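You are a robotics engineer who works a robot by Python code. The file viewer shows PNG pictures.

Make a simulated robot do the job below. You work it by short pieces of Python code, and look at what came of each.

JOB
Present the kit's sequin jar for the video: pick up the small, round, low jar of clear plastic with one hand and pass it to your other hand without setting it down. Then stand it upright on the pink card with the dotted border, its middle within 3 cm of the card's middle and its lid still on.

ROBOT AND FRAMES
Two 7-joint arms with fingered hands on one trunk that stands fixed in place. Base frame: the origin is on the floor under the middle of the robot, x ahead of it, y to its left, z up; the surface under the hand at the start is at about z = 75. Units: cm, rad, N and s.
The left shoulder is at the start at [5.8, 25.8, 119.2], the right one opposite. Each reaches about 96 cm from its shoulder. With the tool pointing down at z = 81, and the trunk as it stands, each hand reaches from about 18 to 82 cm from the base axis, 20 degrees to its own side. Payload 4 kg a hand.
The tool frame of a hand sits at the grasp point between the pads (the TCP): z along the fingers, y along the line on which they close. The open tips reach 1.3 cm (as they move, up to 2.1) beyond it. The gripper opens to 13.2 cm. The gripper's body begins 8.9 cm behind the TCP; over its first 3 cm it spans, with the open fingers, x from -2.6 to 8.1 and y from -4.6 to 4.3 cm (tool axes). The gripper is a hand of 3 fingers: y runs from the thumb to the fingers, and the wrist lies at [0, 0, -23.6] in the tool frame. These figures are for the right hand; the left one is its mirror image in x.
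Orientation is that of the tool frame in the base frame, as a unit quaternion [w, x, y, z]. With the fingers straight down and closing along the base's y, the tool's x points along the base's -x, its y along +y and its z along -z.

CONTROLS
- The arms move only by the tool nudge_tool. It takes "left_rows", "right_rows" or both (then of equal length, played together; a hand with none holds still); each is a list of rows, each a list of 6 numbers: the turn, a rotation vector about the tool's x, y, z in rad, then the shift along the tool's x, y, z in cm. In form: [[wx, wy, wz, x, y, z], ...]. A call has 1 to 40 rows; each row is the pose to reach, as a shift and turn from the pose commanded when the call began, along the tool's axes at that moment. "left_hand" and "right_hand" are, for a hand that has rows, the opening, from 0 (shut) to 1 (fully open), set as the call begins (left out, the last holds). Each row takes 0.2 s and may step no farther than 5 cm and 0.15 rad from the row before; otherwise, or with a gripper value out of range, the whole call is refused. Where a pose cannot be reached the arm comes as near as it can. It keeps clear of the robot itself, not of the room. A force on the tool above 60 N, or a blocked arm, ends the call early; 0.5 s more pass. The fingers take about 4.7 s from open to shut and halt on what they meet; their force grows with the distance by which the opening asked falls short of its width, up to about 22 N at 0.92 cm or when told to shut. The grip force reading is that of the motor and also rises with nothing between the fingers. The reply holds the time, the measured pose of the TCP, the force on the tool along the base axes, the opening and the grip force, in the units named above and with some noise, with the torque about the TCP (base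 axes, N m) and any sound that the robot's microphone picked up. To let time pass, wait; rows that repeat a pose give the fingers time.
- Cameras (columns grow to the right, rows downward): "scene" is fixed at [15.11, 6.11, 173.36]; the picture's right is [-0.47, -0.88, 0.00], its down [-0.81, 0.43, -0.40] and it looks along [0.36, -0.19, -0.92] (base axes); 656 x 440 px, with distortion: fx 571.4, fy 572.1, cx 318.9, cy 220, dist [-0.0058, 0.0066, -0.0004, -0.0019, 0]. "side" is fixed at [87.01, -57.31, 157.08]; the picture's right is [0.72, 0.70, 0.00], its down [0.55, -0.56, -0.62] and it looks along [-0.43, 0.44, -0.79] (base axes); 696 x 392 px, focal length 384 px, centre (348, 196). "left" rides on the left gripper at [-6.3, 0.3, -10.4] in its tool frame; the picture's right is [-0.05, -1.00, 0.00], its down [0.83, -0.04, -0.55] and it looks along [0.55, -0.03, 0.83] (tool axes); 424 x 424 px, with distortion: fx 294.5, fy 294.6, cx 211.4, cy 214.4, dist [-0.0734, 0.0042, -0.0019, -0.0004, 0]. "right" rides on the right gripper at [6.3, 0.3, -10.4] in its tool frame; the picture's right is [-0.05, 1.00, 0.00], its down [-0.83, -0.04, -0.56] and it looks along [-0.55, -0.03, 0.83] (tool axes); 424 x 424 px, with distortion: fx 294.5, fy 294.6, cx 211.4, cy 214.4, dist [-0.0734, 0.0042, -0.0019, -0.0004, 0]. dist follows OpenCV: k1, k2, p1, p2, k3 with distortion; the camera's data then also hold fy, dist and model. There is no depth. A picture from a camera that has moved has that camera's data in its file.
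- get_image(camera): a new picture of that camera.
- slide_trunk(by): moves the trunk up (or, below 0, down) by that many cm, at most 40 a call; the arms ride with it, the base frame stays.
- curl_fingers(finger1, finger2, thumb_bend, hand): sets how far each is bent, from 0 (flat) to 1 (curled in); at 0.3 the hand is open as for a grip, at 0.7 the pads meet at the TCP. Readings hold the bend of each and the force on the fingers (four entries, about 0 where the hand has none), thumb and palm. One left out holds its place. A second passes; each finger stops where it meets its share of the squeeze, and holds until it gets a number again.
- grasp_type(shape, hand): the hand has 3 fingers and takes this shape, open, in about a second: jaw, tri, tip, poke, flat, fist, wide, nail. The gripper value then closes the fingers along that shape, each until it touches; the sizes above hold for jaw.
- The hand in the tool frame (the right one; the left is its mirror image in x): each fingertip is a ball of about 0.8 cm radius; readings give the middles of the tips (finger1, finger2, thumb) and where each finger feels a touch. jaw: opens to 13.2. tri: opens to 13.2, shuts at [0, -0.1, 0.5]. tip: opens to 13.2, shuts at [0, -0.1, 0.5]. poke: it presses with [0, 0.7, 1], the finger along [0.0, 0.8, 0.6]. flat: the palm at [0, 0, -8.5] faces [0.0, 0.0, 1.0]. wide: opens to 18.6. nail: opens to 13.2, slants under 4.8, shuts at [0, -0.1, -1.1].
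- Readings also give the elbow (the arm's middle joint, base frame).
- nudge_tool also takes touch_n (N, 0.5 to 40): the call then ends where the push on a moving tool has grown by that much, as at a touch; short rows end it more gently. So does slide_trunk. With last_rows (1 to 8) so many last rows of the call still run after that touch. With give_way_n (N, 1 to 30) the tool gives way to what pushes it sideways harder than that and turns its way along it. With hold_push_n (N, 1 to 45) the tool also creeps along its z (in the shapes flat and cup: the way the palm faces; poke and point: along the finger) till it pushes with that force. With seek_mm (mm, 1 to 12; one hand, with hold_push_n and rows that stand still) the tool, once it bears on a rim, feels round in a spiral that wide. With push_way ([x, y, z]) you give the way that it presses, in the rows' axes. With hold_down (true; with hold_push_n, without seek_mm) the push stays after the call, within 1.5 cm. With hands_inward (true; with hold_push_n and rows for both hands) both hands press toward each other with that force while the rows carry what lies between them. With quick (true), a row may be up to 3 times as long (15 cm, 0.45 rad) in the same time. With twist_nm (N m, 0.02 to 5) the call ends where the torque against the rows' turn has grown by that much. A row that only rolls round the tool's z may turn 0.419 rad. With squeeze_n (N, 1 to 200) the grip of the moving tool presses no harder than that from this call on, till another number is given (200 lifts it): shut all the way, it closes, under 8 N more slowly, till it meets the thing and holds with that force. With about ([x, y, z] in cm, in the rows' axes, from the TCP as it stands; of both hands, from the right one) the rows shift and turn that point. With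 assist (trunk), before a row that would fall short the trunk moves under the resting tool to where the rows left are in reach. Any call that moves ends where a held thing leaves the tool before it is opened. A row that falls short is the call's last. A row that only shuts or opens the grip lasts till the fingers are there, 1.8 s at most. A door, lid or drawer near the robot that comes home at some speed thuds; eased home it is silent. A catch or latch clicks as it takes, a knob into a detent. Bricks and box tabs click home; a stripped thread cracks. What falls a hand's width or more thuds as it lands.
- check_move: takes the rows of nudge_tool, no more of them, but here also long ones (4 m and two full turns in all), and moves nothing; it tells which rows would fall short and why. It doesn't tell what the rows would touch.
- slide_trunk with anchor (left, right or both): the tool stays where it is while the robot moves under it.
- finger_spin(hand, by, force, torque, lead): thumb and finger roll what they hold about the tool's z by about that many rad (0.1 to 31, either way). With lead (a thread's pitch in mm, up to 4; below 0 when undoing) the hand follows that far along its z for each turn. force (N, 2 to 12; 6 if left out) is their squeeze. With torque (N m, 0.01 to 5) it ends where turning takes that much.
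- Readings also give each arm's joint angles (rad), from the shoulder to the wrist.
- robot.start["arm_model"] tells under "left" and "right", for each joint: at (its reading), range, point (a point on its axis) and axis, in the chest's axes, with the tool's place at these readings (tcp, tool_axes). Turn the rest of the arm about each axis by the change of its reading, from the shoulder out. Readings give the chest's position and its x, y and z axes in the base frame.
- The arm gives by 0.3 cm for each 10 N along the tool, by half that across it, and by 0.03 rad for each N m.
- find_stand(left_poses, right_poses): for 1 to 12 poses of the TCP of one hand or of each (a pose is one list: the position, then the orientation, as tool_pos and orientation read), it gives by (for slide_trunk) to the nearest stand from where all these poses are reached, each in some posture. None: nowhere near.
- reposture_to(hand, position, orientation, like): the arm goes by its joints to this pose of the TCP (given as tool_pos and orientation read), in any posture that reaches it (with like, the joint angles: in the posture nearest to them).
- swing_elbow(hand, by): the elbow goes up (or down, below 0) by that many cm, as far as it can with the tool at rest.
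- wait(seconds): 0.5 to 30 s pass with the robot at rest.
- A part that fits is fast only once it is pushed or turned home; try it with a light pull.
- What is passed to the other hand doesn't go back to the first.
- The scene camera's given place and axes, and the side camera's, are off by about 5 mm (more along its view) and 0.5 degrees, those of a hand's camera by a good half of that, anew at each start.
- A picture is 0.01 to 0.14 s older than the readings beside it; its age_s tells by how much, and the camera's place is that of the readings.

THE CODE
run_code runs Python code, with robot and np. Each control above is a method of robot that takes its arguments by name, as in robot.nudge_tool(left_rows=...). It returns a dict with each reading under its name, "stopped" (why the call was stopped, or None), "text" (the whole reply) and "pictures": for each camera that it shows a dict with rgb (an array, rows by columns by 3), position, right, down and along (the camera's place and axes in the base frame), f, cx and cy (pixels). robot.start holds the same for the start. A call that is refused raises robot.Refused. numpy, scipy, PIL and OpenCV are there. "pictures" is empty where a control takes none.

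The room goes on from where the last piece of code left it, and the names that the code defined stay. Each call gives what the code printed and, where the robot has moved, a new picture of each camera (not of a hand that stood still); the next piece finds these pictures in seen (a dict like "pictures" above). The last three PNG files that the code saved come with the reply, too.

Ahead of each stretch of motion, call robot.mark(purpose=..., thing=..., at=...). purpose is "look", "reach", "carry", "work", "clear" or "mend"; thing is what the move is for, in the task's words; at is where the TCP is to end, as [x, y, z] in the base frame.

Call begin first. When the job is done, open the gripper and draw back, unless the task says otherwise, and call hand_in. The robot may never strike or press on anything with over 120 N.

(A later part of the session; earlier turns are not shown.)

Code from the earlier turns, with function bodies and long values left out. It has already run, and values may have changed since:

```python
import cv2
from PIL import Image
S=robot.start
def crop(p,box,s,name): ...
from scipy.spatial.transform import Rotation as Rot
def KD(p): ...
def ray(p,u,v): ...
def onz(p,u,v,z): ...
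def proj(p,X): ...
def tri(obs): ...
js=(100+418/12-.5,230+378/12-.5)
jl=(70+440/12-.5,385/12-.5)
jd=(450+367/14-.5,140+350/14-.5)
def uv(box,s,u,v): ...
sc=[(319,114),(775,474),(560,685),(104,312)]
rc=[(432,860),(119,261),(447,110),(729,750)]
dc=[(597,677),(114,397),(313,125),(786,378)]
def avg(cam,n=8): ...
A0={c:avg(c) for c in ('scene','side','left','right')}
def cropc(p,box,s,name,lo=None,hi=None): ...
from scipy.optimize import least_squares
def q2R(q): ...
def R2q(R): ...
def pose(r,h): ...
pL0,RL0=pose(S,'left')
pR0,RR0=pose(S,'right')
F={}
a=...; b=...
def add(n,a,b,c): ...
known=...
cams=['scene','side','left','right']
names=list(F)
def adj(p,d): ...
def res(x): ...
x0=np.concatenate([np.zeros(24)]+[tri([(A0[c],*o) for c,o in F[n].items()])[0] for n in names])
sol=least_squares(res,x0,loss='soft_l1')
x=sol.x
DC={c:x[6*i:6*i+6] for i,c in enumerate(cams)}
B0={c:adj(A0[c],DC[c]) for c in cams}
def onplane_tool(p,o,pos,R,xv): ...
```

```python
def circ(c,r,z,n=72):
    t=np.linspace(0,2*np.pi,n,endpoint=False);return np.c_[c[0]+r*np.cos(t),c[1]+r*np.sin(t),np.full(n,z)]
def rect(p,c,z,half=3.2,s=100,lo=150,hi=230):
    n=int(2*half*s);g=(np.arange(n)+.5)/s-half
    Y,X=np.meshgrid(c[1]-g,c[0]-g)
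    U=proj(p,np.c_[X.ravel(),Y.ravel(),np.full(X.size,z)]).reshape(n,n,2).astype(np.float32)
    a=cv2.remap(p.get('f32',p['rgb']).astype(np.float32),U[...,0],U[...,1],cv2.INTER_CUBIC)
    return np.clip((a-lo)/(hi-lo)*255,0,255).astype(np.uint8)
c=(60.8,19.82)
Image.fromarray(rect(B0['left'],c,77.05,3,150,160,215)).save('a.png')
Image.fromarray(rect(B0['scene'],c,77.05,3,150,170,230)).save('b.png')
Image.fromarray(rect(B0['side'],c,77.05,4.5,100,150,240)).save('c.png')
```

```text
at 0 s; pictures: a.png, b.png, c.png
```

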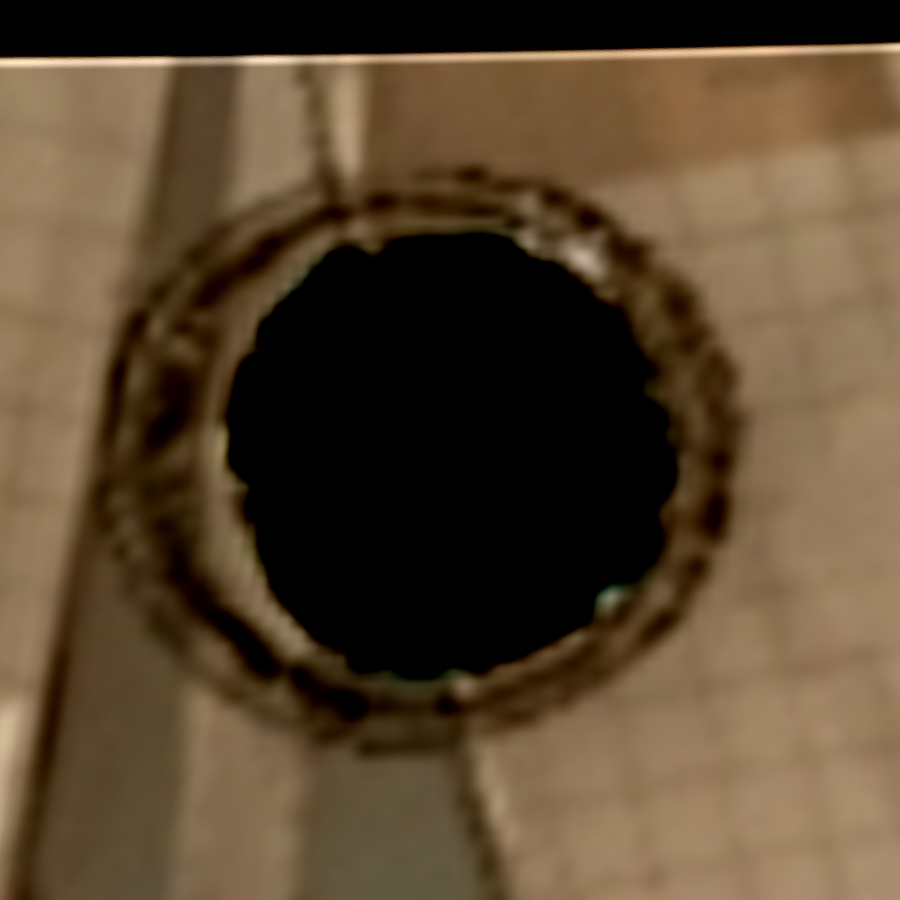

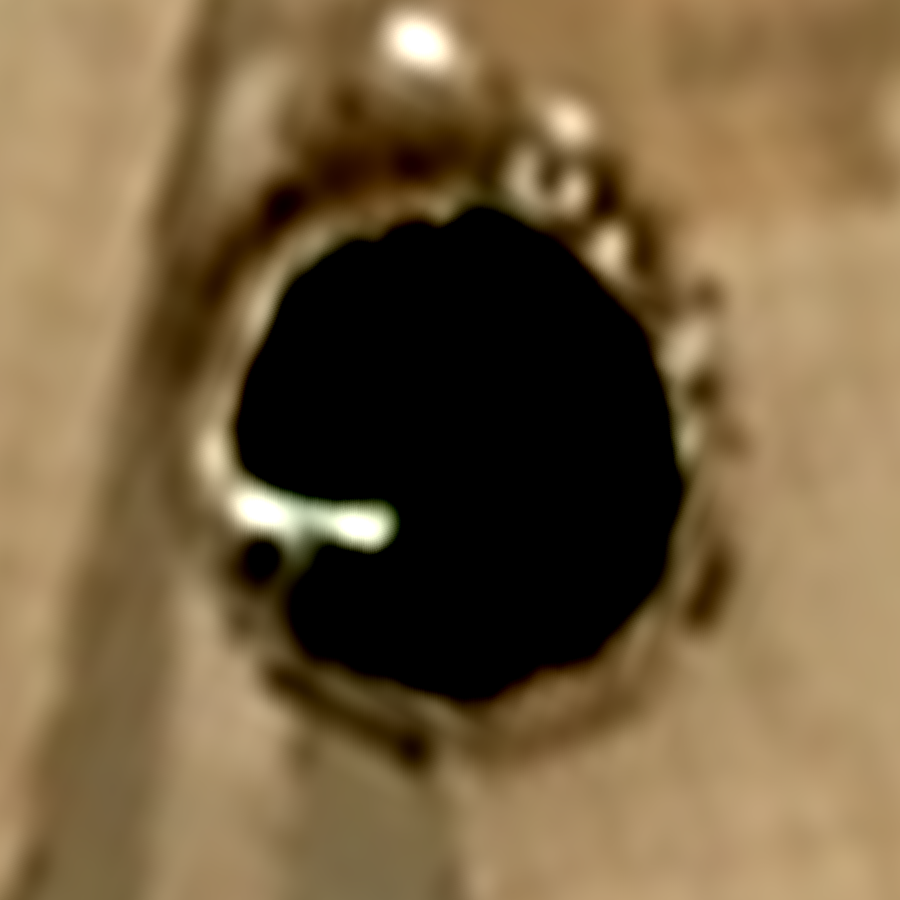

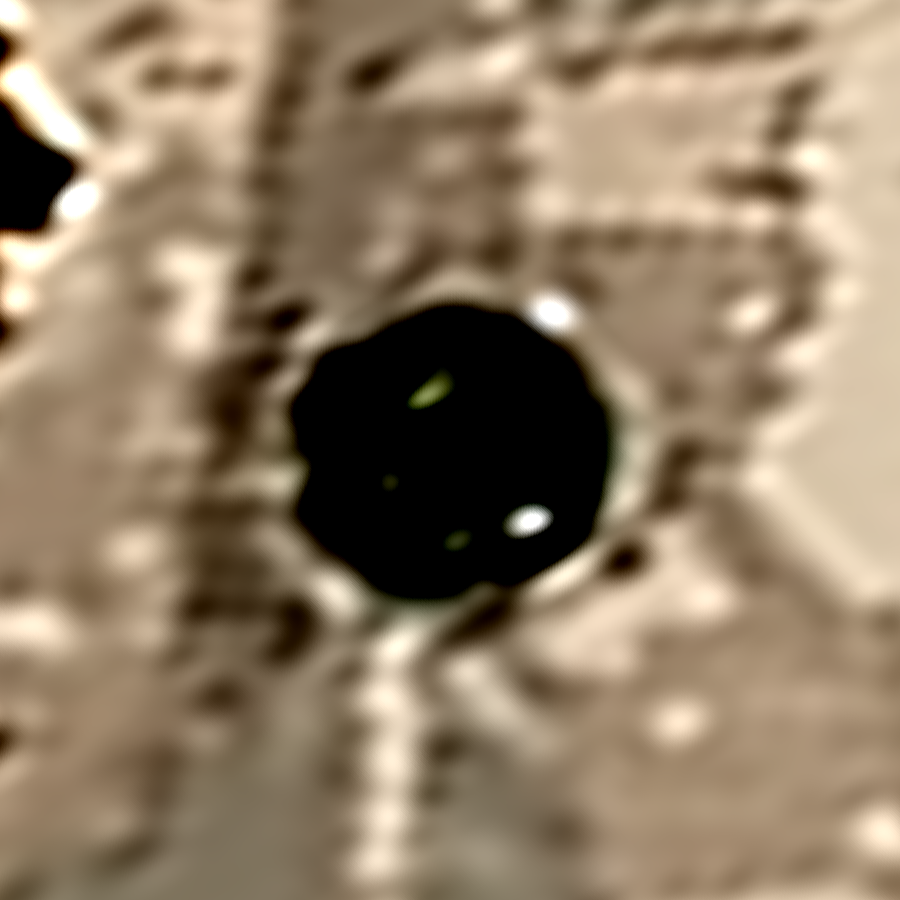

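```python
Ls=np.array([4.58,3.32,2.44]);base=np.array([3.3,-8.9])
a_open=np.radians([31.6,23.1,10.6])
def chain(a): return np.vstack([base,base+np.cumsum(np.c_[Ls*np.sin(a),Ls*np.cos(a)],0)])
s_=least_squares(lambda a:np.r_[chain(a)[-1]-[.85,.47],.3*((a[0]-a[1])-1.1*(a[1]-a[2]))],[0,-.4,-.8]);a_shut=s_.x
print(np.degrees(a_shut),chain(a_shut))
def fin(b): return chain(a_open+(a_shut-a_open)*(b-.3)/.4)
for b in (.3,.4,.45,.5,.55,.6,.65,.7): print(b,fin(b)[-1])
def boxpts(lo,hi,st=.6):
    g=[np.linspace(l,h,max(2,int((h-l)/st)+1)) for l,h in zip(lo,hi)];G=np.array(np.meshgrid(*g)).reshape(3,-1).T
    return G[(np.isclose(G,lo)|np.isclose(G,hi)).any(1)]
def bodypts(m):
    B=[np.c_[boxpts([-2.3,-4.3,-13.8],[2.3,4.3,-9.0]),]]
    B=[np.c_[b,np.full(len(b),.5)] for b in B]
    for lo,hi in(([2.8,-1.5,-13.5],[8.3,1.9,-9.3]),([-5.8,-1,-15],[-2.8,1,-11])):
        b=boxpts(lo,hi);B.append(np.c_[b,np.full(len(b),.1)])
    for z,r in [(-14,4),(-15.5,4),(-17,4.3),(-19,5.2),(-22,6),(-25,6)]: B.append(np.c_[circ((0,0),r,z,30),np.full(30,.2)])
    B=np.vstack(B);B[:,0]*=m;return B
BODY={'left':bodypts(-1),'right':bodypts(1)}
def hand(h,bf,bt):
    out=[]
    for xx,sg,b in((1.2,1,bf),(-1.2,1,bf),(0,-1,bt)):
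        J=fin(b);rr=[1.15,1.2,1.05,.8]
        for i in range(3):
            for t in np.linspace(0,1,7):
                q=J[i]*(1-t)+J[i+1]*t;out.append([xx,sg*q[0],q[1],rr[i]*(1-t)+rr[i+1]*t])
    return np.vstack([out,BODY[h]])
def place(H,p,R): return np.c_[H[:,:3]@R.T+p,H[:,3]]
from scipy.spatial.distance import cdist
def clear(A,B):
    D=cdist(A[:,:3],B[:,:3])-A[:,3:4]-B[:,3][None];i,j=np.unravel_index(D.argmin(),D.shape);return round(D.min(),2),int(i),int(j)
Rd=np.diag([-1.,1,-1])
def Rz(d): return Rot.from_euler('z',d,degrees=True).as_matrix()
def Rx(d): return Rot.from_euler('x',d,degrees=True).as_matrix()
def Ry(d): return Rot.from_euler('y',d,degrees=True).as_matrix()
cL=np.array([0,-1.65,.87]);cR=np.array([0,.14,1.1])
for lean in (9,12,15):
  for th in (20,24,28):
    row=[]
    for yaw in (78,84,90,96,102,108):
        RL=Rx(-lean)@Rd; RR=Rz(yaw)@Ry(-th)@Rd
        row.append(clear(place(hand('left',.7,.48),-RL@cL,RL),place(hand('right',.59,.59),-RR@cR,RR)))
    print(lean,th,row)
print(RL,RR)
```

```text
[  5.934 -20.944 -45.379] [[ 3.3   -8.9  ]
 [ 3.773 -4.345]
 [ 2.587 -1.244]
 [ 0.85   0.47 ]]
0.3 [7.451 0.453]
0.4 [5.8   0.927]
0.45 [4.954 1.045]
0.5 [4.107 1.084]
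0.55 [3.265 1.045]
0.6 [2.436 0.927]
0.65 [1.629 0.735]
0.7 [0.85 0.47]
9 20 [(np.float64(-0.71), 70, 442), (np.float64(-0.82), 71, 443), (np.float64(-0.75), 71, 443), (np.float64(-0.8), 125, 263), (np.float64(-0.88), 116, 293), (np.float64(-0.85), 124, 262)]
9 24 [(np.float64(-0.47), 82, 954), (np.float64(-0.47), 110, 869), (np.float64(-0.45), 83, 955), (np.float64(-0.41), 83, 955), (np.float64(-0.52), 134, 233), (np.float64(-0.7), 134, 233)]
9 28 [(np.float64(-0.32), 102, 905), (np.float64(-0.31), 102, 905), (np.float64(-0.29), 84, 949), (np.float64(-0.26), 84, 949), (np.float64(-0.22), 120, 870), (np.float64(-0.36), 120, 870)]
12 20 [(np.float64(-0.65), 71, 443), (np.float64(-0.47), 71, 443), (np.float64(-0.44), 82, 954), (np.float64(-0.43), 109, 868), (np.float64(-0.67), 134, 233), (np.float64(-0.89), 134, 233)]
12 24 [(np.float64(-0.47), 84, 956), (np.float64(-0.4), 84, 956), (np.float64(-0.31), 84, 956), (np.float64(-0.38), 111, 870), (np.float64(-0.43), 111, 870), (np.float64(-0.41), 111, 870)]
12 28 [(np.float64(-0.07), 84, 949), (np.float64(0.02), 84, 949), (np.float64(0.11), 84, 949), (np.float64(0.02), 111, 863), (np.float64(-0.06), 111, 863), (np.float64(-0.14), 111, 863)]
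15 20 [(np.float64(-0.3), 93, 929), (np.float64(-0.38), 93, 929), (np.float64(-0.47), 84, 956), (np.float64(-0.53), 102, 907), (np.float64(-0.53), 102, 907), (np.float64(-0.47), 110, 869)]
15 24 [(np.float64(-0.17), 84, 949), (np.float64(-0.14), 84, 949), (np.float64(-0.09), 84, 949), (np.float64(-0.18), 111, 863), (np.float64(-0.26), 111, 863), (np.float64(-0.3), 111, 863)]
15 28 [(np.float64(0.13), 20, 41), (np.float64(0.36), 20, 41), (np.float64(0.6), 20, 41), (np.float64(0.66), 111, 863), (np.float64(0.55), 111, 863), (np.float64(0.43), 111, 863)]
[[-1.     0.     0.   ]
 [ 0.     0.966 -0.259]
 [ 0.    -0.259 -0.966]] [[ 0.273 -0.951 -0.145]
 [-0.84  -0.309  0.446]
 [-0.469  0.    -0.883]]
at 0 s; pictures: none, as the robot has not moved
```

```python
def onplane_y(p,o,pos,R,yv):
    a,d=ray(p,*o);a=R.T@(a-pos);d=R.T@d;return a+d*(yv-a[1])/d[1]
print('right hand bracket in scene', [onplane_y(B0['scene'],uv((390,0),7,*o),pR0,RR0,.7) for o in [(424,132),(445,152),(462,10)]])
print('right hand bracket in side', [onplane_y(B0['side'],uv((235,110),8,*o),pR0,RR0,-.7) for o in [(490,465),(473,345),(435,410),(415,300)]])
print('left hand bracket in side', [onplane_y(B0['side'],uv((420,10),8,*o),pL0,RL0,-.7) for o in [(250,435),(272,330)]])
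print('right cam in scene', [onplane_y(B0['scene'],uv((390,0),7,*o),pR0,RR0,1.3) for o in [(760,577),(835,560),(815,480),(735,475),(900,520),(880,440)]])
def overlay(p,box,s,pts,name,lo=0,hi=220):
    a=cropc(p,box,s,None,lo,hi).copy()
    for q in pts:
        u=proj(p,q[:3])[0];d=(q[:3]-p['position'])@p['along']
        if d<1: continue
        r=q[3] if len(q)>3 else 0
        cv2.circle(a,(int((u[0]+.5-box[0])*s),int((u[1]+.5-box[1])*s)),max(1,int(r*p['f']/d*s)),(255,0,0),1)
    if name: Image.fromarray(a).save(name)
    return a
HL=hand('left',.3,.3);HR=hand('right',.3,.3)
def thin(H):
    H=H.copy();H[63:,3]=0;return np.vstack([H[:63][6::7],H[63:]])
overlay(B0['side'],(420,10,530,140),8,place(thin(HL),pL0,RL0),'a.png')
overlay(B0['scene'],(390,0,540,135),7,place(thin(HR),pR0,RR0),'b.png')
Image.fromarray(np.hstack([rect(B0[k],c,76.4,9,30,140,235) for k in('left','scene','side')])).save('c.png')
```

```text
right hand bracket in scene [array([ -4.319,   0.7  , -10.534]), array([ -3.651,   0.7  , -10.644]), array([ -4.223,   0.7  , -13.685])]
right hand bracket in side [array([ -4.589,  -0.7  , -10.517]), array([ -4.688,  -0.7  , -13.699]), array([ -3.12 ,  -0.7  , -10.891]), array([ -3.134,  -0.7  , -13.724])]
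left hand bracket in side [array([  3.964,  -0.7  , -10.573]), array([  4.027,  -0.7  , -13.592])]
right cam in scene [array([  7.218,   1.3  , -10.773]), array([  8.493,   1.3  , -12.722]), array([  7.433,   1.3  , -13.69 ]), array([  5.848,   1.3  , -12.074]), array([  9.316,   1.3  , -14.736]), array([  8.283,   1.3  , -15.659])]
at 0 s; pictures: a.png, b.png, c.png
```

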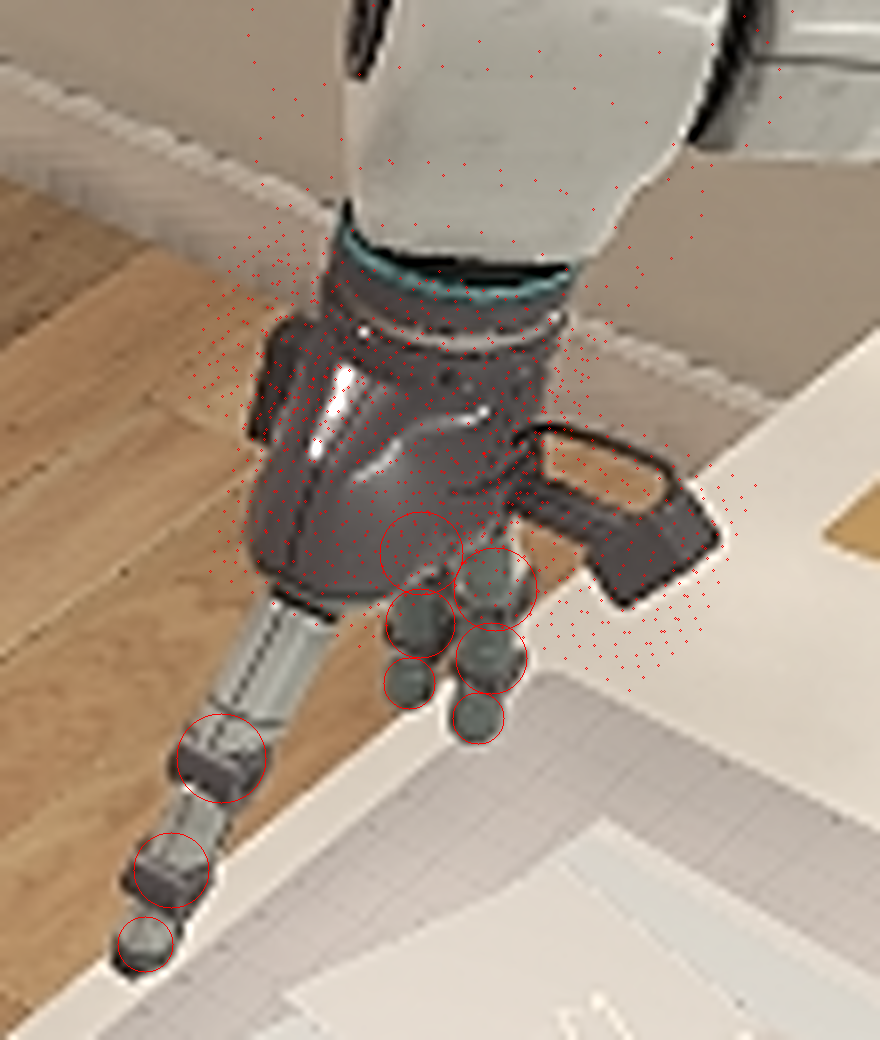

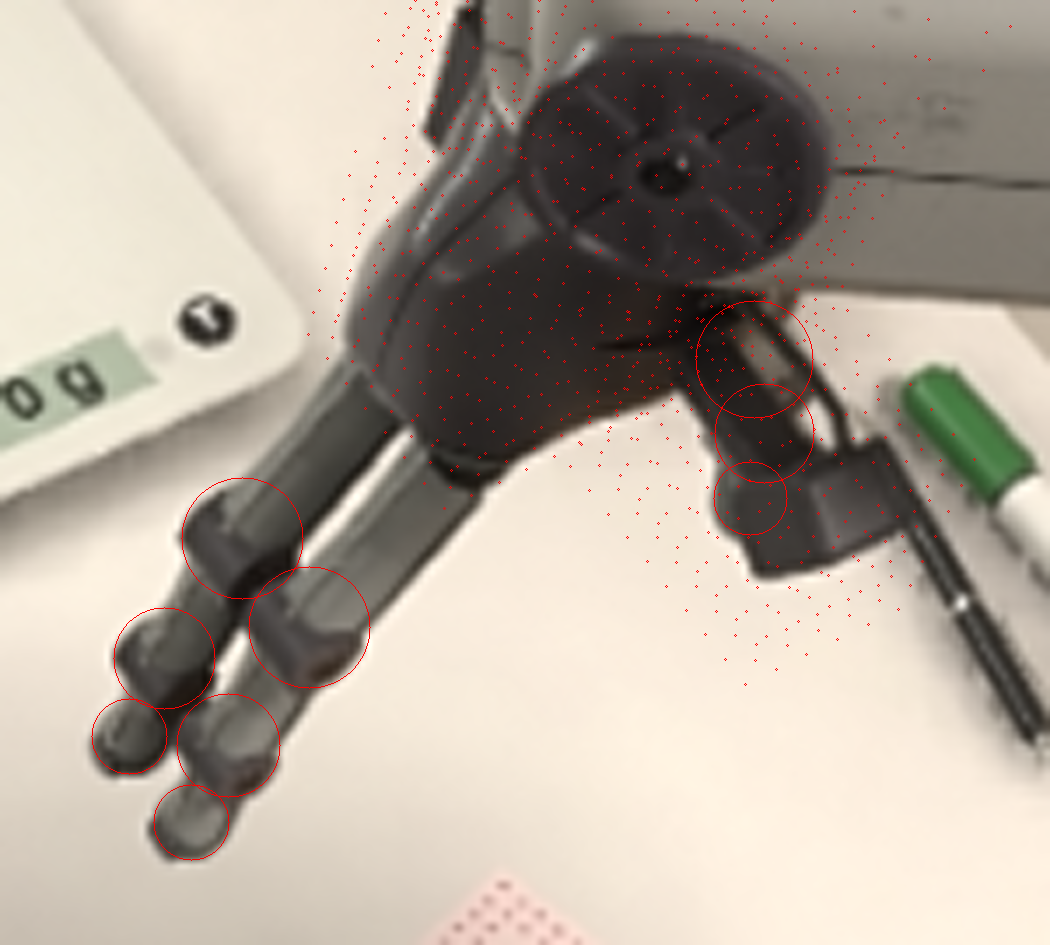

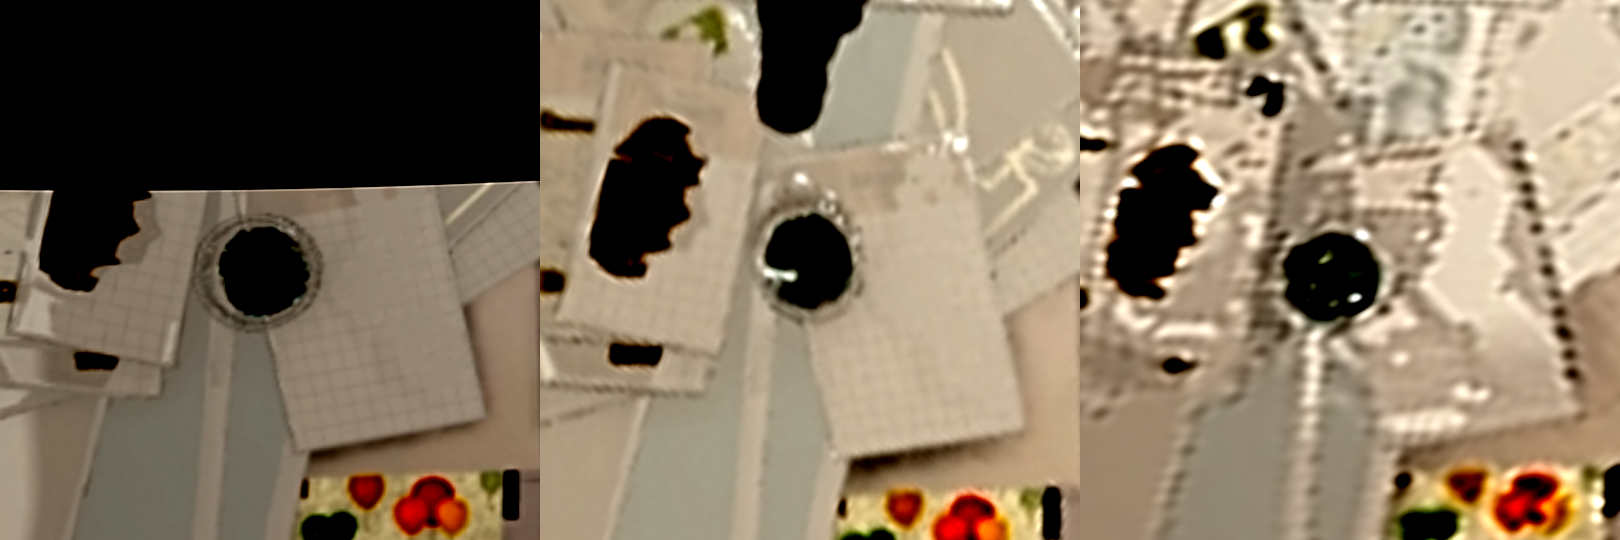

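```python
def bodypts(m):
    b=boxpts([-1.7,-3.6,-13.],[1.7,3.6,-9.3]);B=[np.c_[b,np.full(len(b),1.)]]
    for lo,hi in(([2.8,-1.2,-15.5],[9.3,1.6,-10]),([-4.4,-.7,-13.7],[-2.8,.7,-10.5])):
        b=boxpts(lo,hi);B.append(np.c_[b,np.full(len(b),.1)])
    for z,r in [(-14,3.5),(-15.5,3.5),(-17,3.6),(-19,4.6),(-22,5.5),(-25,6)]: B.append(np.c_[circ((0,0),r,z,30),np.full(30,.2)])
    B=np.vstack(B);B[:,0]*=m;return B
BODY={'left':bodypts(-1),'right':bodypts(1)}
for lean in (9,12,15):
  for th in (22,25,28,31):
    row=[]
    for yaw in (90,96,102,108):
        RL=Rx(-lean)@Rd; RR=Rz(yaw)@Ry(-th)@Rd
        d,i,j=clear(place(hand('left',.7,.48),-RL@cL,RL),place(hand('right',.59,.59),-RR@cR,RR));row.append((float(d),i,j))
    print(lean,th,row)
def rel(p0,R0,p,R): return list(Rot.from_matrix(R0.T@R).as_rotvec())+list(R0.T@(np.array(p)-p0))
J=np.array([60.8,19.82,77.5])
RLp=Rz(77)@Rx(-13)@Rd
print(robot.check_move(left_rows=[rel(pL0,RL0,J-RLp@cL+[0,0,6],RLp),rel(pL0,RL0,J-RLp@cL,RLp)])['text'])
for az in (0,20,40):
    Hc=np.array([53,-6,86.]);RL=Rz(az)@Rx(-13)@Rd;RR=Rz(az+100)@Ry(-28)@Rd
    r=robot.check_move(left_rows=[rel(pL0,RL0,Hc-RL@cL,RL)]*3,right_rows=[rel(pR0,RR0,Hc-RR@cR-8*RR[:,2],RR),rel(pR0,RR0,Hc-RR@cR,RR),rel(pR0,RR0,np.array([50.8,-47.4,76.3])-RR@cR,RR)])
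    print(az,r['text'])
```

```text
9 22 [(-0.74, 94, 728), (-0.79, 94, 728), (-0.83, 94, 728), (-0.83, 94, 728)]
9 25 [(-0.19, 94, 728), (-0.29, 94, 728), (-0.4, 94, 728), (-0.5, 94, 728)]
9 28 [(0.43, 94, 728), (0.33, 94, 728), (0.22, 94, 728), (0.11, 94, 728)]
9 31 [(0.55, 20, 41), (0.8, 20, 41), (0.85, 94, 728), (0.65, 62, 18)]
12 22 [(-0.19, 94, 728), (-0.28, 94, 728), (-0.37, 94, 728), (-0.45, 94, 728)]
12 25 [(0.43, 94, 728), (0.33, 94, 728), (0.23, 94, 728), (0.12, 94, 728)]
12 28 [(0.55, 20, 41), (0.79, 20, 41), (0.85, 94, 728), (0.66, 62, 18)]
12 31 [(0.6, 20, 41), (0.84, 20, 41), (0.93, 41, 62), (0.66, 62, 18)]
15 22 [(0.43, 94, 728), (0.34, 94, 728), (0.25, 94, 728), (0.16, 94, 728)]
15 25 [(0.55, 20, 41), (0.79, 20, 41), (0.86, 94, 728), (0.66, 62, 18)]
15 28 [(0.6, 20, 41), (0.83, 20, 41), (0.94, 41, 62), (0.67, 62, 18)]
15 31 [(0.64, 20, 41), (0.88, 20, 41), (0.94, 41, 62), (0.68, 62, 18)]
every row is in reach
left fingertips at the last pose, as now bent (base frame): [[52.3, 23.1, 76.0], [51.7, 20.8, 76.0], [66.1, 18.7, 79.4]]
0 right hand would fall short: row 3 (row 3: joint 1, 7 at its end (1 is at the shoulder); short by 13.1 cm and 0.017 rad; another posture of the arm reaches the last pose; with assist the robot looks for a place from which the rows are in reach)
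left fingertips at the last pose, as now bent (base frame): [[54.0, 3.0, 84.5], [51.6, 3.0, 84.5], [52.8, -11.5, 87.9]]
right fingertips at the last pose, as now bent (base frame): [[43.8, -49.9, 76.5], [43.5, -47.8, 77.6], [58.3, -46.3, 77.2]]
20 right hand would fall short: row 2, 3 (row 2: joint 1, 2 at its end (1 is at the shoulder); short by 1.9 cm and 0.0 rad; another posture of the arm reaches the last pose; with assist the robot looks for a place from which the rows are in reach)
left fingertips at the last pose, as now bent (base frame): [[50.9, 2.9, 84.5], [48.7, 2.1, 84.5], [54.8, -11.1, 87.9]]
right fingertips at the last pose, as now bent (base frame): [[45.1, -52.1, 76.5], [44.1, -50.3, 77.6], [57.5, -43.8, 77.2]]
40 right hand would fall short: row 1, 2, 3 (row 1: joint 1, 2, 7 at its end (1 is at the shoulder); short by 2.1 cm and 0.157 rad; another posture of the arm reaches the last pose; with assist the robot looks for a place from which the rows are in reach)
left fingertips at the last pose, as now bent (base frame): [[48.0, 1.7, 84.5], [46.2, 0.2, 84.4], [56.4, -10.1, 87.9]]
right fingertips at the last pose, as now bent (base frame): [[47.1, -53.7, 76.5], [45.5, -52.4, 77.6], [55.9, -41.7, 77.2]]
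at 0 s; pictures: scene, side
```

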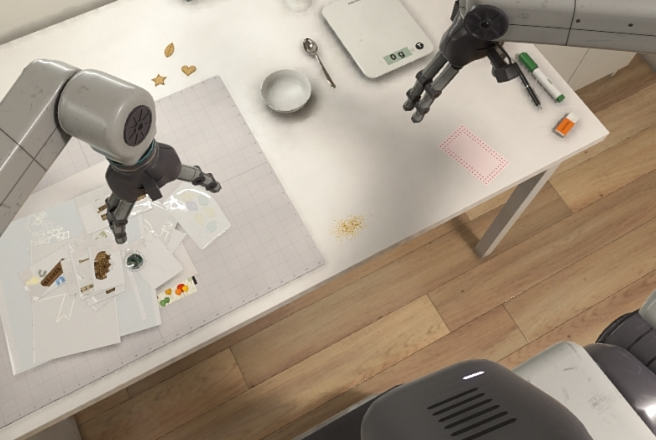

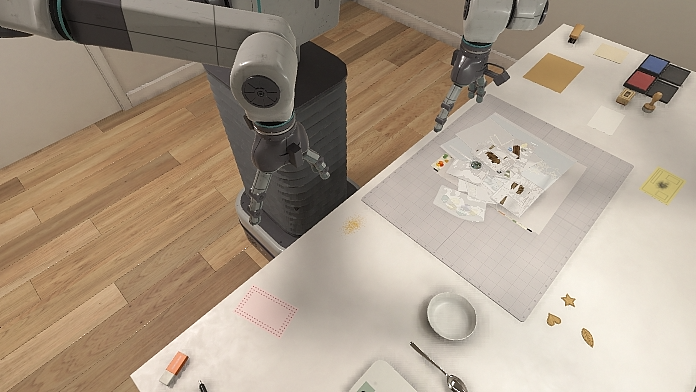

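```python
CARD=np.array([50.78,-47.44,75.07])
def fk(h,q,r=S):
    m=S['arm_model'][h];T=np.eye(4);pts=[]
    for qi,a,p,ax in zip(q,m['at'],m['point'],m['axis']):
        pts.append((T@np.r_[p,1])[:3])
        R=Rot.from_rotvec(np.array(ax)*(qi-a)).as_matrix();M=np.eye(4);M[:3,:3]=R;M[:3,3]=p-R@np.array(p);T=T@M
    Rc=np.array(r['chest axes']).T;pc=np.array(r['chest position'])
    return pc+Rc@(T@np.r_[m['tcp'],1])[:3],Rc@T[:3,:3]@np.array(m['tool_axes']).T,np.array(pts)@Rc.T+pc
print(fk('right',S['right_joint angles'])[:2])
def ik(h,p,R,q0,r=S,w=.3):
    rg=np.array(S['arm_model'][h]['range'])
    def f(q):
        a,b,_=fk(h,q,r);return np.r_[a-p,30*Rot.from_matrix(R.T@b).as_rotvec(),w*(q-q0)]
    s=least_squares(f,np.clip(q0,rg[:,0]+.01,rg[:,1]-.01),bounds=(rg[:,0],rg[:,1]));return s.x,np.linalg.norm(s.fun[:6]),fk(h,s.x,r)[2][3]
for Hc in (np.array([53,-6,86.]),np.array([57,-8,88.])):
  for az in (-30,-15,0):
    RL=Rz(az)@Rx(-14)@Rd;RR=Rz(az+100)@Ry(-28)@Rd
    for py in (40,70):
        RP=Rz(py)@Ry(-28)@Rd
        r=robot.check_move(left_rows=[rel(pL0,RL0,Hc-RL@cL,RL)]*3,right_rows=[rel(pR0,RR0,Hc-RR@cR-8*RR[:,2],RR),rel(pR0,RR0,Hc-RR@cR,RR),rel(pR0,RR0,np.array([50.8,-47.4,76.3])-RP@cR,RP)])
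        print(Hc,az,py,r['text'].split('\n')[0])
    print(ik('right',Hc-RR@cR,RR,np.array(S['right_joint angles'])));print(ik('left',Hc-RL@cL,RL,np.array(S['left_joint angles'])))
```

```text
(array([ 49.629, -35.118, 105.34 ]), array([[-1.   , -0.   ,  0.002],
       [-0.   ,  1.   , -0.001],
       [-0.002, -0.001, -1.   ]]))
[53. -6. 86.] -30 40 every row is in reach
[53. -6. 86.] -30 70 every row is in reach
(array([-1.001,  2.491,  0.77 ,  2.128,  1.49 , -0.468, -1.375]), np.float64(0.005060521589827545), array([ 32.454, -44.563, 128.796]))
(array([ 1.516,  0.301, -1.567,  1.261, -1.511,  1.359, -1.162]), np.float64(0.0038966516843035905), array([ 38.409,  32.946, 112.545]))
[53. -6. 86.] -15 40 every row is in reach
[53. -6. 86.] -15 70 every row is in reach
(array([-1.091,  2.465,  0.922,  2.024,  1.826, -0.604, -1.942]), np.float64(0.009400815120562444), array([ 32.809, -45.05 , 126.587]))
(array([ 1.52 ,  0.347, -1.574,  1.35 , -1.551,  1.299, -0.855]), np.float64(0.0021124875184324213), array([ 38.077,  34.476, 112.722]))
[53. -6. 86.] 0 40 every row is in reach
[53. -6. 86.] 0 70 every row is in reach
(array([-1.152,  2.493,  1.017,  1.898,  2.047, -0.758, -2.376]), np.float64(0.012893721301087175), array([ 33.761, -44.113, 125.326]))
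(array([ 1.527,  0.379, -1.583,  1.43 , -1.609,  1.254, -0.536]), np.float64(0.0014382162090911706), array([ 37.834,  35.519, 112.985]))
[57. -8. 88.] -30 40 every row is in reach
[57. -8. 88.] -30 70 every row is in reach
(array([-1.007,  2.467,  0.849,  2.014,  1.732, -0.548, -1.631]), np.float64(0.006749513559348754), array([ 32.119, -45.103, 128.647]))
(array([ 1.546,  0.184, -1.542,  1.049, -1.481,  1.406, -1.255]), np.float64(0.006347627543698396), array([ 39.191,  28.996, 113.506]))
[57. -8. 88.] -15 40 every row is in reach
[57. -8. 88.] -15 70 every row is in reach
(array([-1.115,  2.449,  1.004,  1.895,  1.961, -0.714, -2.108]), np.float64(0.01082931282977881), array([ 32.707, -45.383, 126.069]))
(array([ 1.548,  0.237, -1.549,  1.153, -1.514,  1.342, -0.944]), np.float64(0.003917670422680774), array([ 38.989,  30.819, 113.602]))
[57. -8. 88.] 0 40 every row is in reach
[57. -8. 88.] 0 70 every row is in reach
(array([-1.152,  2.503,  1.057,  1.757,  2.153, -0.858, -2.507]), np.float64(0.013947469168843355), array([ 33.941, -43.778, 125.491]))
(array([ 1.556,  0.276, -1.56 ,  1.244, -1.564,  1.29 , -0.624]), np.float64(0.0021112793533066276), array([ 38.814,  32.111, 113.856]))
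at 0 s; pictures: scene, side
```

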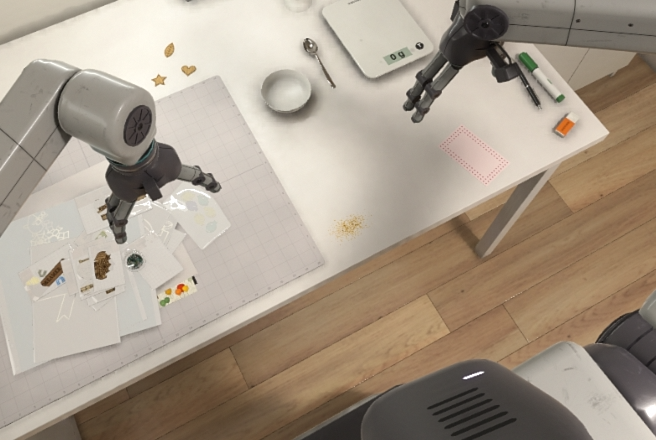

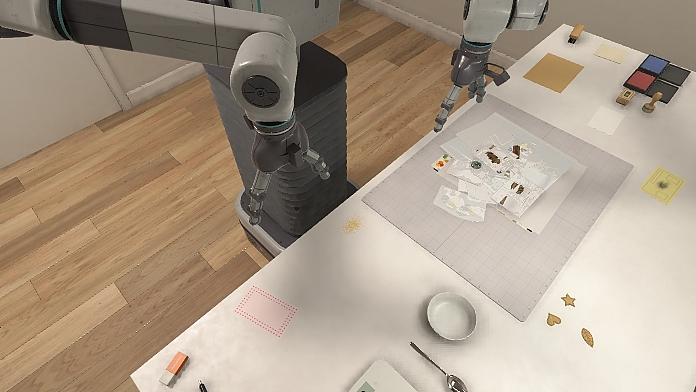

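```python
CMD={'left':(pL0.copy(),RL0.copy()),'right':(pR0.copy(),RR0.copy())}
def ease(t): return t*t*(3-2*t)
def path(p0,R0,p1,R1,n=None,via=None,v=3.5,w=.125):
    rv=Rot.from_matrix(R0.T@R1).as_rotvec();p1=np.array(p1,float)
    cp=[p0]+([np.array(q,float) for q in via] if via is not None else [])+[p1]
    def bez(t):
        c=list(cp)
        while len(c)>1: c=[a*(1-t)+b*t for a,b in zip(c[:-1],c[1:])]
        return c[0]
    def mk(n): return [(bez(ease(i/n)),R0@Rot.from_rotvec(rv*ease(i/n)).as_matrix()) for i in range(1,n+1)]
    if n: return mk(n)
    for n in range(2,41):
        W=mk(n);ps=np.array([p0]+[a for a,_ in W])
        if np.linalg.norm(np.diff(ps,axis=0),axis=1).max()<=v and 1.5*np.linalg.norm(rv)/n<=w: break
    return W
def rows(h,W): return [[float(z) for z in rel(*CMD[h],p,R)] for p,R in W]
def go(left=None,right=None,**kw):
    global last
    if left: kw['left_rows']=rows('left',left)
    if right: kw['right_rows']=rows('right',right)
    r=robot.nudge_tool(**kw);last=r
    for h,W in(('left',left),('right',right)):
        if W: CMD[h]=pose(r,h) if r['stopped'] else W[-1]
    print(r['text']);return r
RLp=Rz(77)@Rx(-14)@Rd
tgt=J-RLp@cL+[0,0,5.5]
robot.mark(purpose='reach',thing='sequin jar',at=[float(v) for v in tgt])
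r=go(left=path(*CMD['left'],tgt,RLp,via=[tgt+[0,0,8]]),left_hand=.68,squeeze_n=8)
print(tgt,R2q(RLp))
```

```text
time_s: 4.5
left_tool_pos: [58.94, 20.27, 83.67]
left_orientation: [0.076, -0.617, 0.778, -0.095]
left_contact_force: [-0.4, -0.3, 0.1]
left_ft_torque: [-0.01, -0.03, 0.0]
left_opening: 9.02
left_finger_force: 0.0
left_shape: jaw
left_bend: [0.43, 0.43, 0.43]
left_finger forces: [0.0, 0.0, 0.0, 0.0, 0.0, 0.0]
left_fingertips: [[-1.18, 5.26, 0.49], [1.14, 5.28, 0.57], [0.01, -5.38, 0.37]]
left_joint angles: [1.539, 0.874, -1.625, 1.649, -1.845, 1.187, 0.602]
left_elbow: [29.5, 49.9, 115.11]
right_tool_pos: [50.15, -35.22, 104.99]
right_orientation: [-0.001, -0.001, 1.0, 0.001]
right_contact_force: [-1.0, 0.2, -0.1]
right_ft_torque: [-0.02, 0.01, -0.02]
right_opening: 13.19
right_finger_force: 0.0
right_shape: jaw
right_bend: [0.3, 0.3, 0.3]
right_finger forces: [0.0, 0.0, 0.1, 0.0, 0.1, 0.0]
right_fingertips: [[1.2, 7.5, 0.4], [-1.17, 7.39, 0.47], [-0.02, -7.5, 0.42]]
right_joint angles: [-0.325, 2.115, 0.583, 2.103, 2.012, -1.37, -0.803]
right_elbow: [16.73, -53.91, 134.96]
left joints allow a turn about the tool's z of: [3.491, -2.443]
trunk travel left (down, up): [-22.5, 23.7]
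chest position: [2.25, -0.1, 119.69]
chest axes: [[0.9891, 0.0, -0.1476], [0.0, 1.0, 0.0003], [0.1476, -0.0003, 0.9891]]
[59.035 20.227 83.445] [np.float64(0.07586545002712065), np.float64(-0.6178745069350652), np.float64(0.7767747143269716), np.float64(-0.09537594221911636)]
at 4 s; pictures: scene, left, side
```

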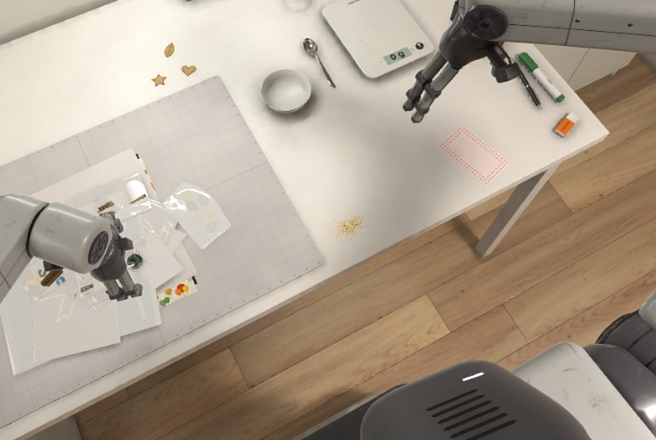

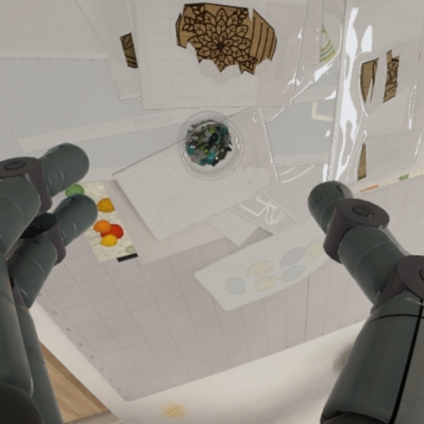

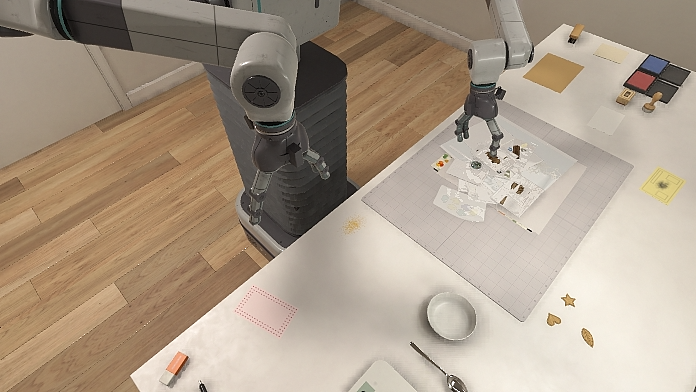

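```python
A1={c:avg(c) for c in ('scene','side','left')}
r1=robot.get_image(camera='left');print(r1['text'][:300]);print(A1['left']['position'],A1['left']['along'])
cropc(A1['left'],(165,98,255,188),11,'a.png',130,215)
cropc(A1['left'],(0,0,424,300),3,'b.png',0,215)
cropc(A1['side'],(445,80,520,180),10,'c.png',0,235)
```

```text
taken
[57.56 27.   93.67] [ 0.1   -0.59  -0.801]
at 4 s; pictures: a.png, b.png, c.png
```

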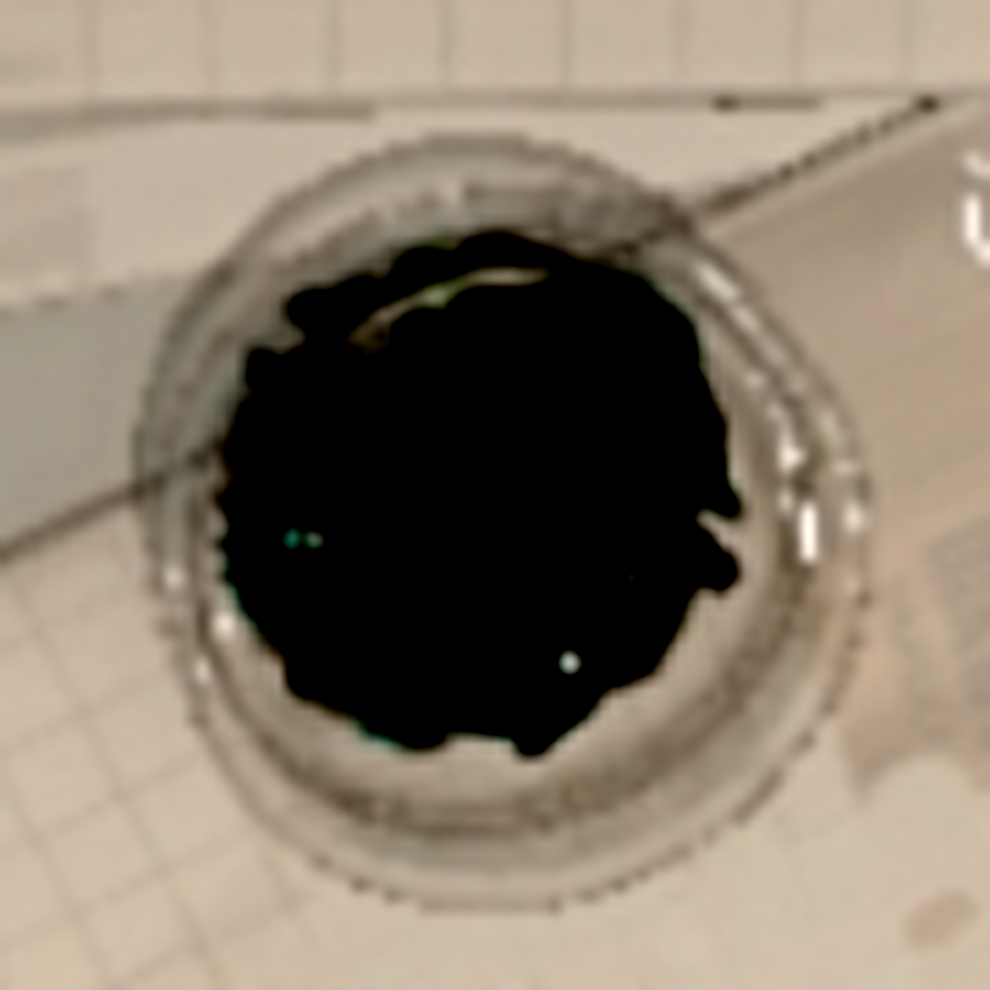

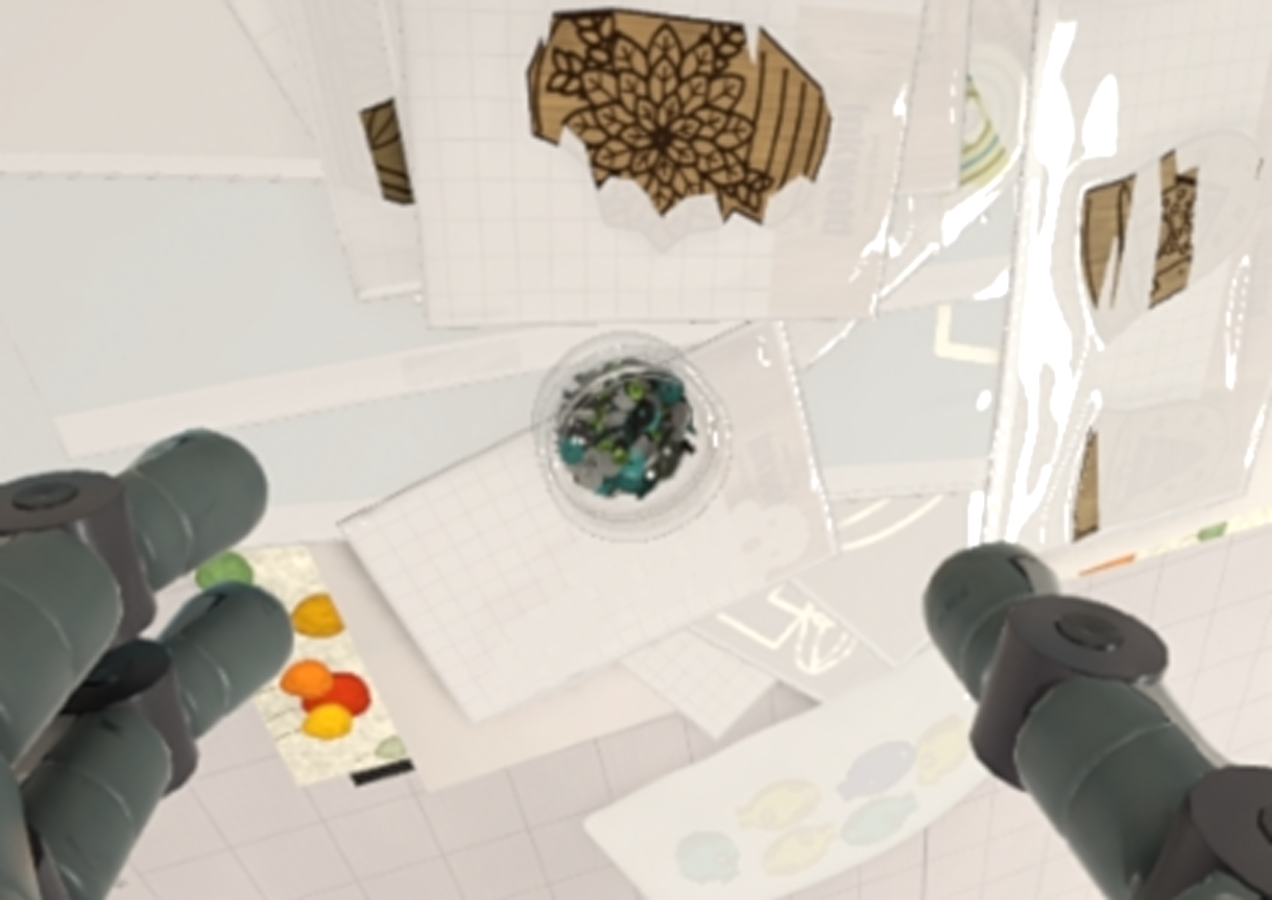

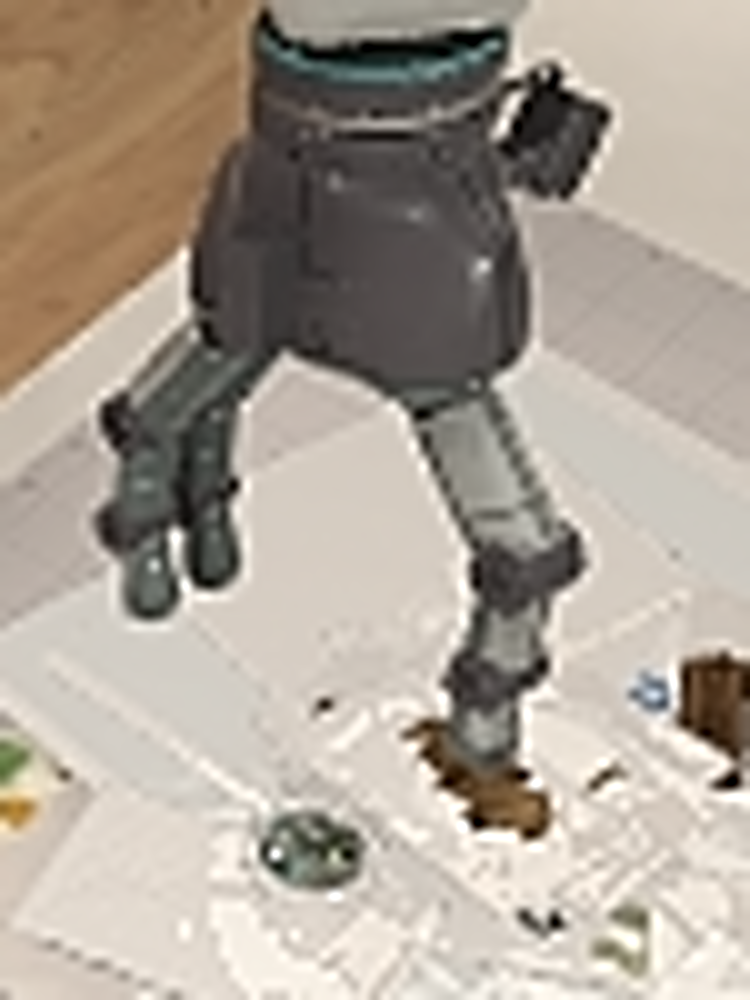

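```python
pL1,RL1=pose(last,'left')
def adjc(p,d):
    M=np.array([p['right'],p['down'],p['along']]).T
    return adj(p,np.r_[M@d[:3],M@d[3:]])
for n,o in dict(ochre=(317,615),black=(382,772),grid1=(475,722),grid2=(337,524),stick=(580,822),grid3=(718,738),packc=(428,326),jar=(623,426)).items(): F[n]['left1']=uv((0,0),3,*o)
F['orange']=dict(left=uv((0,0),4,638,464),left1=uv((0,0),3,306,679),scene=uv((0,170),4,714,487))
F['yellow']=dict(left=uv((0,0),4,685,468),left1=uv((0,0),3,327,721),scene=uv((0,170),4,741,474))
F['flower']=dict(left=uv((0,0),4,205,53),left1=uv((0,0),3,664,138))
F['strip1']=dict(left=uv((0,0),4,412,531),left1=uv((0,0),3,72,457))
F['strip2']=dict(left=uv((0,0),4,388,528),left1=uv((0,0),3,57,417))
F['grid4']=dict(left1=uv((0,0),3,836,553),scene=uv((0,170),4,612,252))
F['jar'].pop('left1')
names=list(F)
known2=known+[('left1',uv((0,0),3,203,490),pL1+RL1@[-1.18,5.27,.5]),('left1',uv((0,0),3,240,632),pL1+RL1@[1.17,5.27,.5]),('left1',uv((0,0),3,990,603),pL1+RL1@[0,-5.38,.4])]
def camset(x):
    return dict(scene=adjc(A0['scene'],x[0:6]),side=adjc(A0['side'],x[6:12]),left=adjc(A0['left'],x[12:18]+x[24:30]),right=adjc(A0['right'],x[18:24]),left1=adjc(A1['left'],x[12:18]))
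def res(x):
    cs=camset(x);r=[]
    for i,s in enumerate((1,1,.6,.6,.2)): r+=list(x[6*i:6*i+3]/(.006*s))+list(x[6*i+3:6*i+6]/(.4*s))
    for j,n in enumerate(names):
        X=x[30+3*j:33+3*j]
        for c,o in F[n].items(): r+=list((proj(cs[c],X)[0]-o)/(.25 if 'card' in n else .5))
    for c,o,X in known2: r+=list((proj(cs[c],X)[0]-o)/(.8 if c!='left1' else 1.5))
    zs=x[32:42:3]; r+=list((zs-zs.mean())/.02)
    return np.array(r)
c0=camset(np.zeros(30))
sol=least_squares(res,np.concatenate([np.zeros(30)]+[tri([(c0[c],*o) for c,o in F[n].items()])[0] for n in names]),loss='soft_l1');x=sol.x
print(np.sqrt(np.mean(sol.fun**2)),sol.fun[-10:]);print(x[:30].reshape(5,6))
for j,n in enumerate(names): print(n,x[30+3*j:33+3*j])
CS=camset(x);DCC=dict(scene=x[0:6],side=x[6:12],left=x[12:18],right=x[18:24])
print(RL1.T@(A1['left']['position']-pL1))
sil1=[uv((165,98),11,*o) for o in [(480,132),(380,150),(290,200),(215,272),(160,370),(137,480),(150,590),(190,720),(250,812),(360,885),(480,910),(600,895),(700,850),(800,760),(855,650),(872,520),(845,410),(790,320),(690,215),(600,157)]]
sil0=[uv((75,0),14,*o) for o in [(430,143),(300,158),(200,205),(130,300),(112,400),(135,540),(200,650),(310,735),(430,768),(560,735),(670,650),(718,520),(715,400),(670,290),(600,210),(520,162)]]
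def sild(p,o,c,r1,r2,z0,z1,ax=(0,0)):
    a,d=ray(p,*o);R=Rot.from_rotvec([ax[0],ax[1],0]).as_matrix();c3=np.array([c[0],c[1],(z0+z1)/2]);a=R.T@(a-c3);d=R.T@d
    zz=np.linspace(z0,z1,30)-c3[2];rr=np.linspace(r1,r2,30)
    q=a[None]+d[None]*((zz-a[2])/d[2])[:,None];return (np.hypot(q[:,0],q[:,1])-rr).min()
for mode in (0,1):
    f=lambda v:[sild(CS[k],o,v[:2],v[2],v[3] if mode else v[2],v[4],v[5]) for k,Sx in(('left1',sil1),('left',sil0)) for o in Sx]
    s=least_squares(f,[60.8,19.8,1.9,1.9,76.4,78.2]);print(s.x,np.std(s.fun))
print('thumb DIP',onplane_tool(CS['left1'],uv((0,0),3,1090,630),pL1,RL1,-1.05),'PIP',onplane_tool(CS['left1'],uv((0,0),3,1305,830),pL1,RL1,-1.2),'f DIP',onplane_tool(CS['left1'],uv((0,0),3,45,494),pL1,RL1,-2.2))
Image.fromarray(rect(CS['left1'],c,77.05,3,150,150,215)).save('a.png')
```

```text
0.7591593081725018 [ 1.058 -0.863  0.245  0.89  -0.578  0.273 -0.075  0.018 -0.082  0.139]
[[-0.004 -0.001  0.008 -0.008  0.139 -0.932]
 [-0.001 -0.008  0.005 -0.104 -0.06  -0.033]
 [ 0.001 -0.001  0.     0.458  0.057  0.337]
 [-0.    -0.     0.001  0.108  0.042 -0.05 ]
 [ 0.    -0.    -0.    -0.026 -0.058  0.01 ]]
card0 [ 57.311 -49.085  75.094]
card1 [ 46.055 -52.324  75.096]
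card2 [ 44.209 -45.965  75.094]
card3 [ 55.468 -42.699  75.098]
ochre [53.244 16.704 75.474]
green [51.833 17.999 75.448]
black [53.051 11.743 75.474]
bluecorner [48.255 20.011 75.734]
greycorner [48.673 27.301 75.934]
grid1 [55.784 12.676 75.744]
grid2 [54.584 18.924 75.962]
brownbit [57.756 25.411 76.619]
wood [60.136 28.967 77.011]
stick [57.597  8.068 75.705]
grid3 [61.936  9.581 75.638]
packc [57.603 22.654 77.169]
jar [60.76  19.724 77.024]
orange [52.384 15.144 75.486]
yellow [52.369 13.807 75.495]
flower [62.285 24.765 77.324]
strip1 [50.407 21.751 76.088]
strip2 [50.462 22.496 75.944]
grid4 [65.618 14.662 75.812]
[ -6.249   0.378 -10.392]
[ 60.739  19.714   1.854 888.667  76.687  78.279] 0.027085818833196558
[60.738 19.717  1.866  1.843 76.737 78.309] 0.026601347407729195
thumb DIP [-1.05  -5.511 -1.902] PIP [-1.2   -5.93  -5.188] f DIP [-2.2    5.713 -2.072]
at 4 s; pictures: a.png
```

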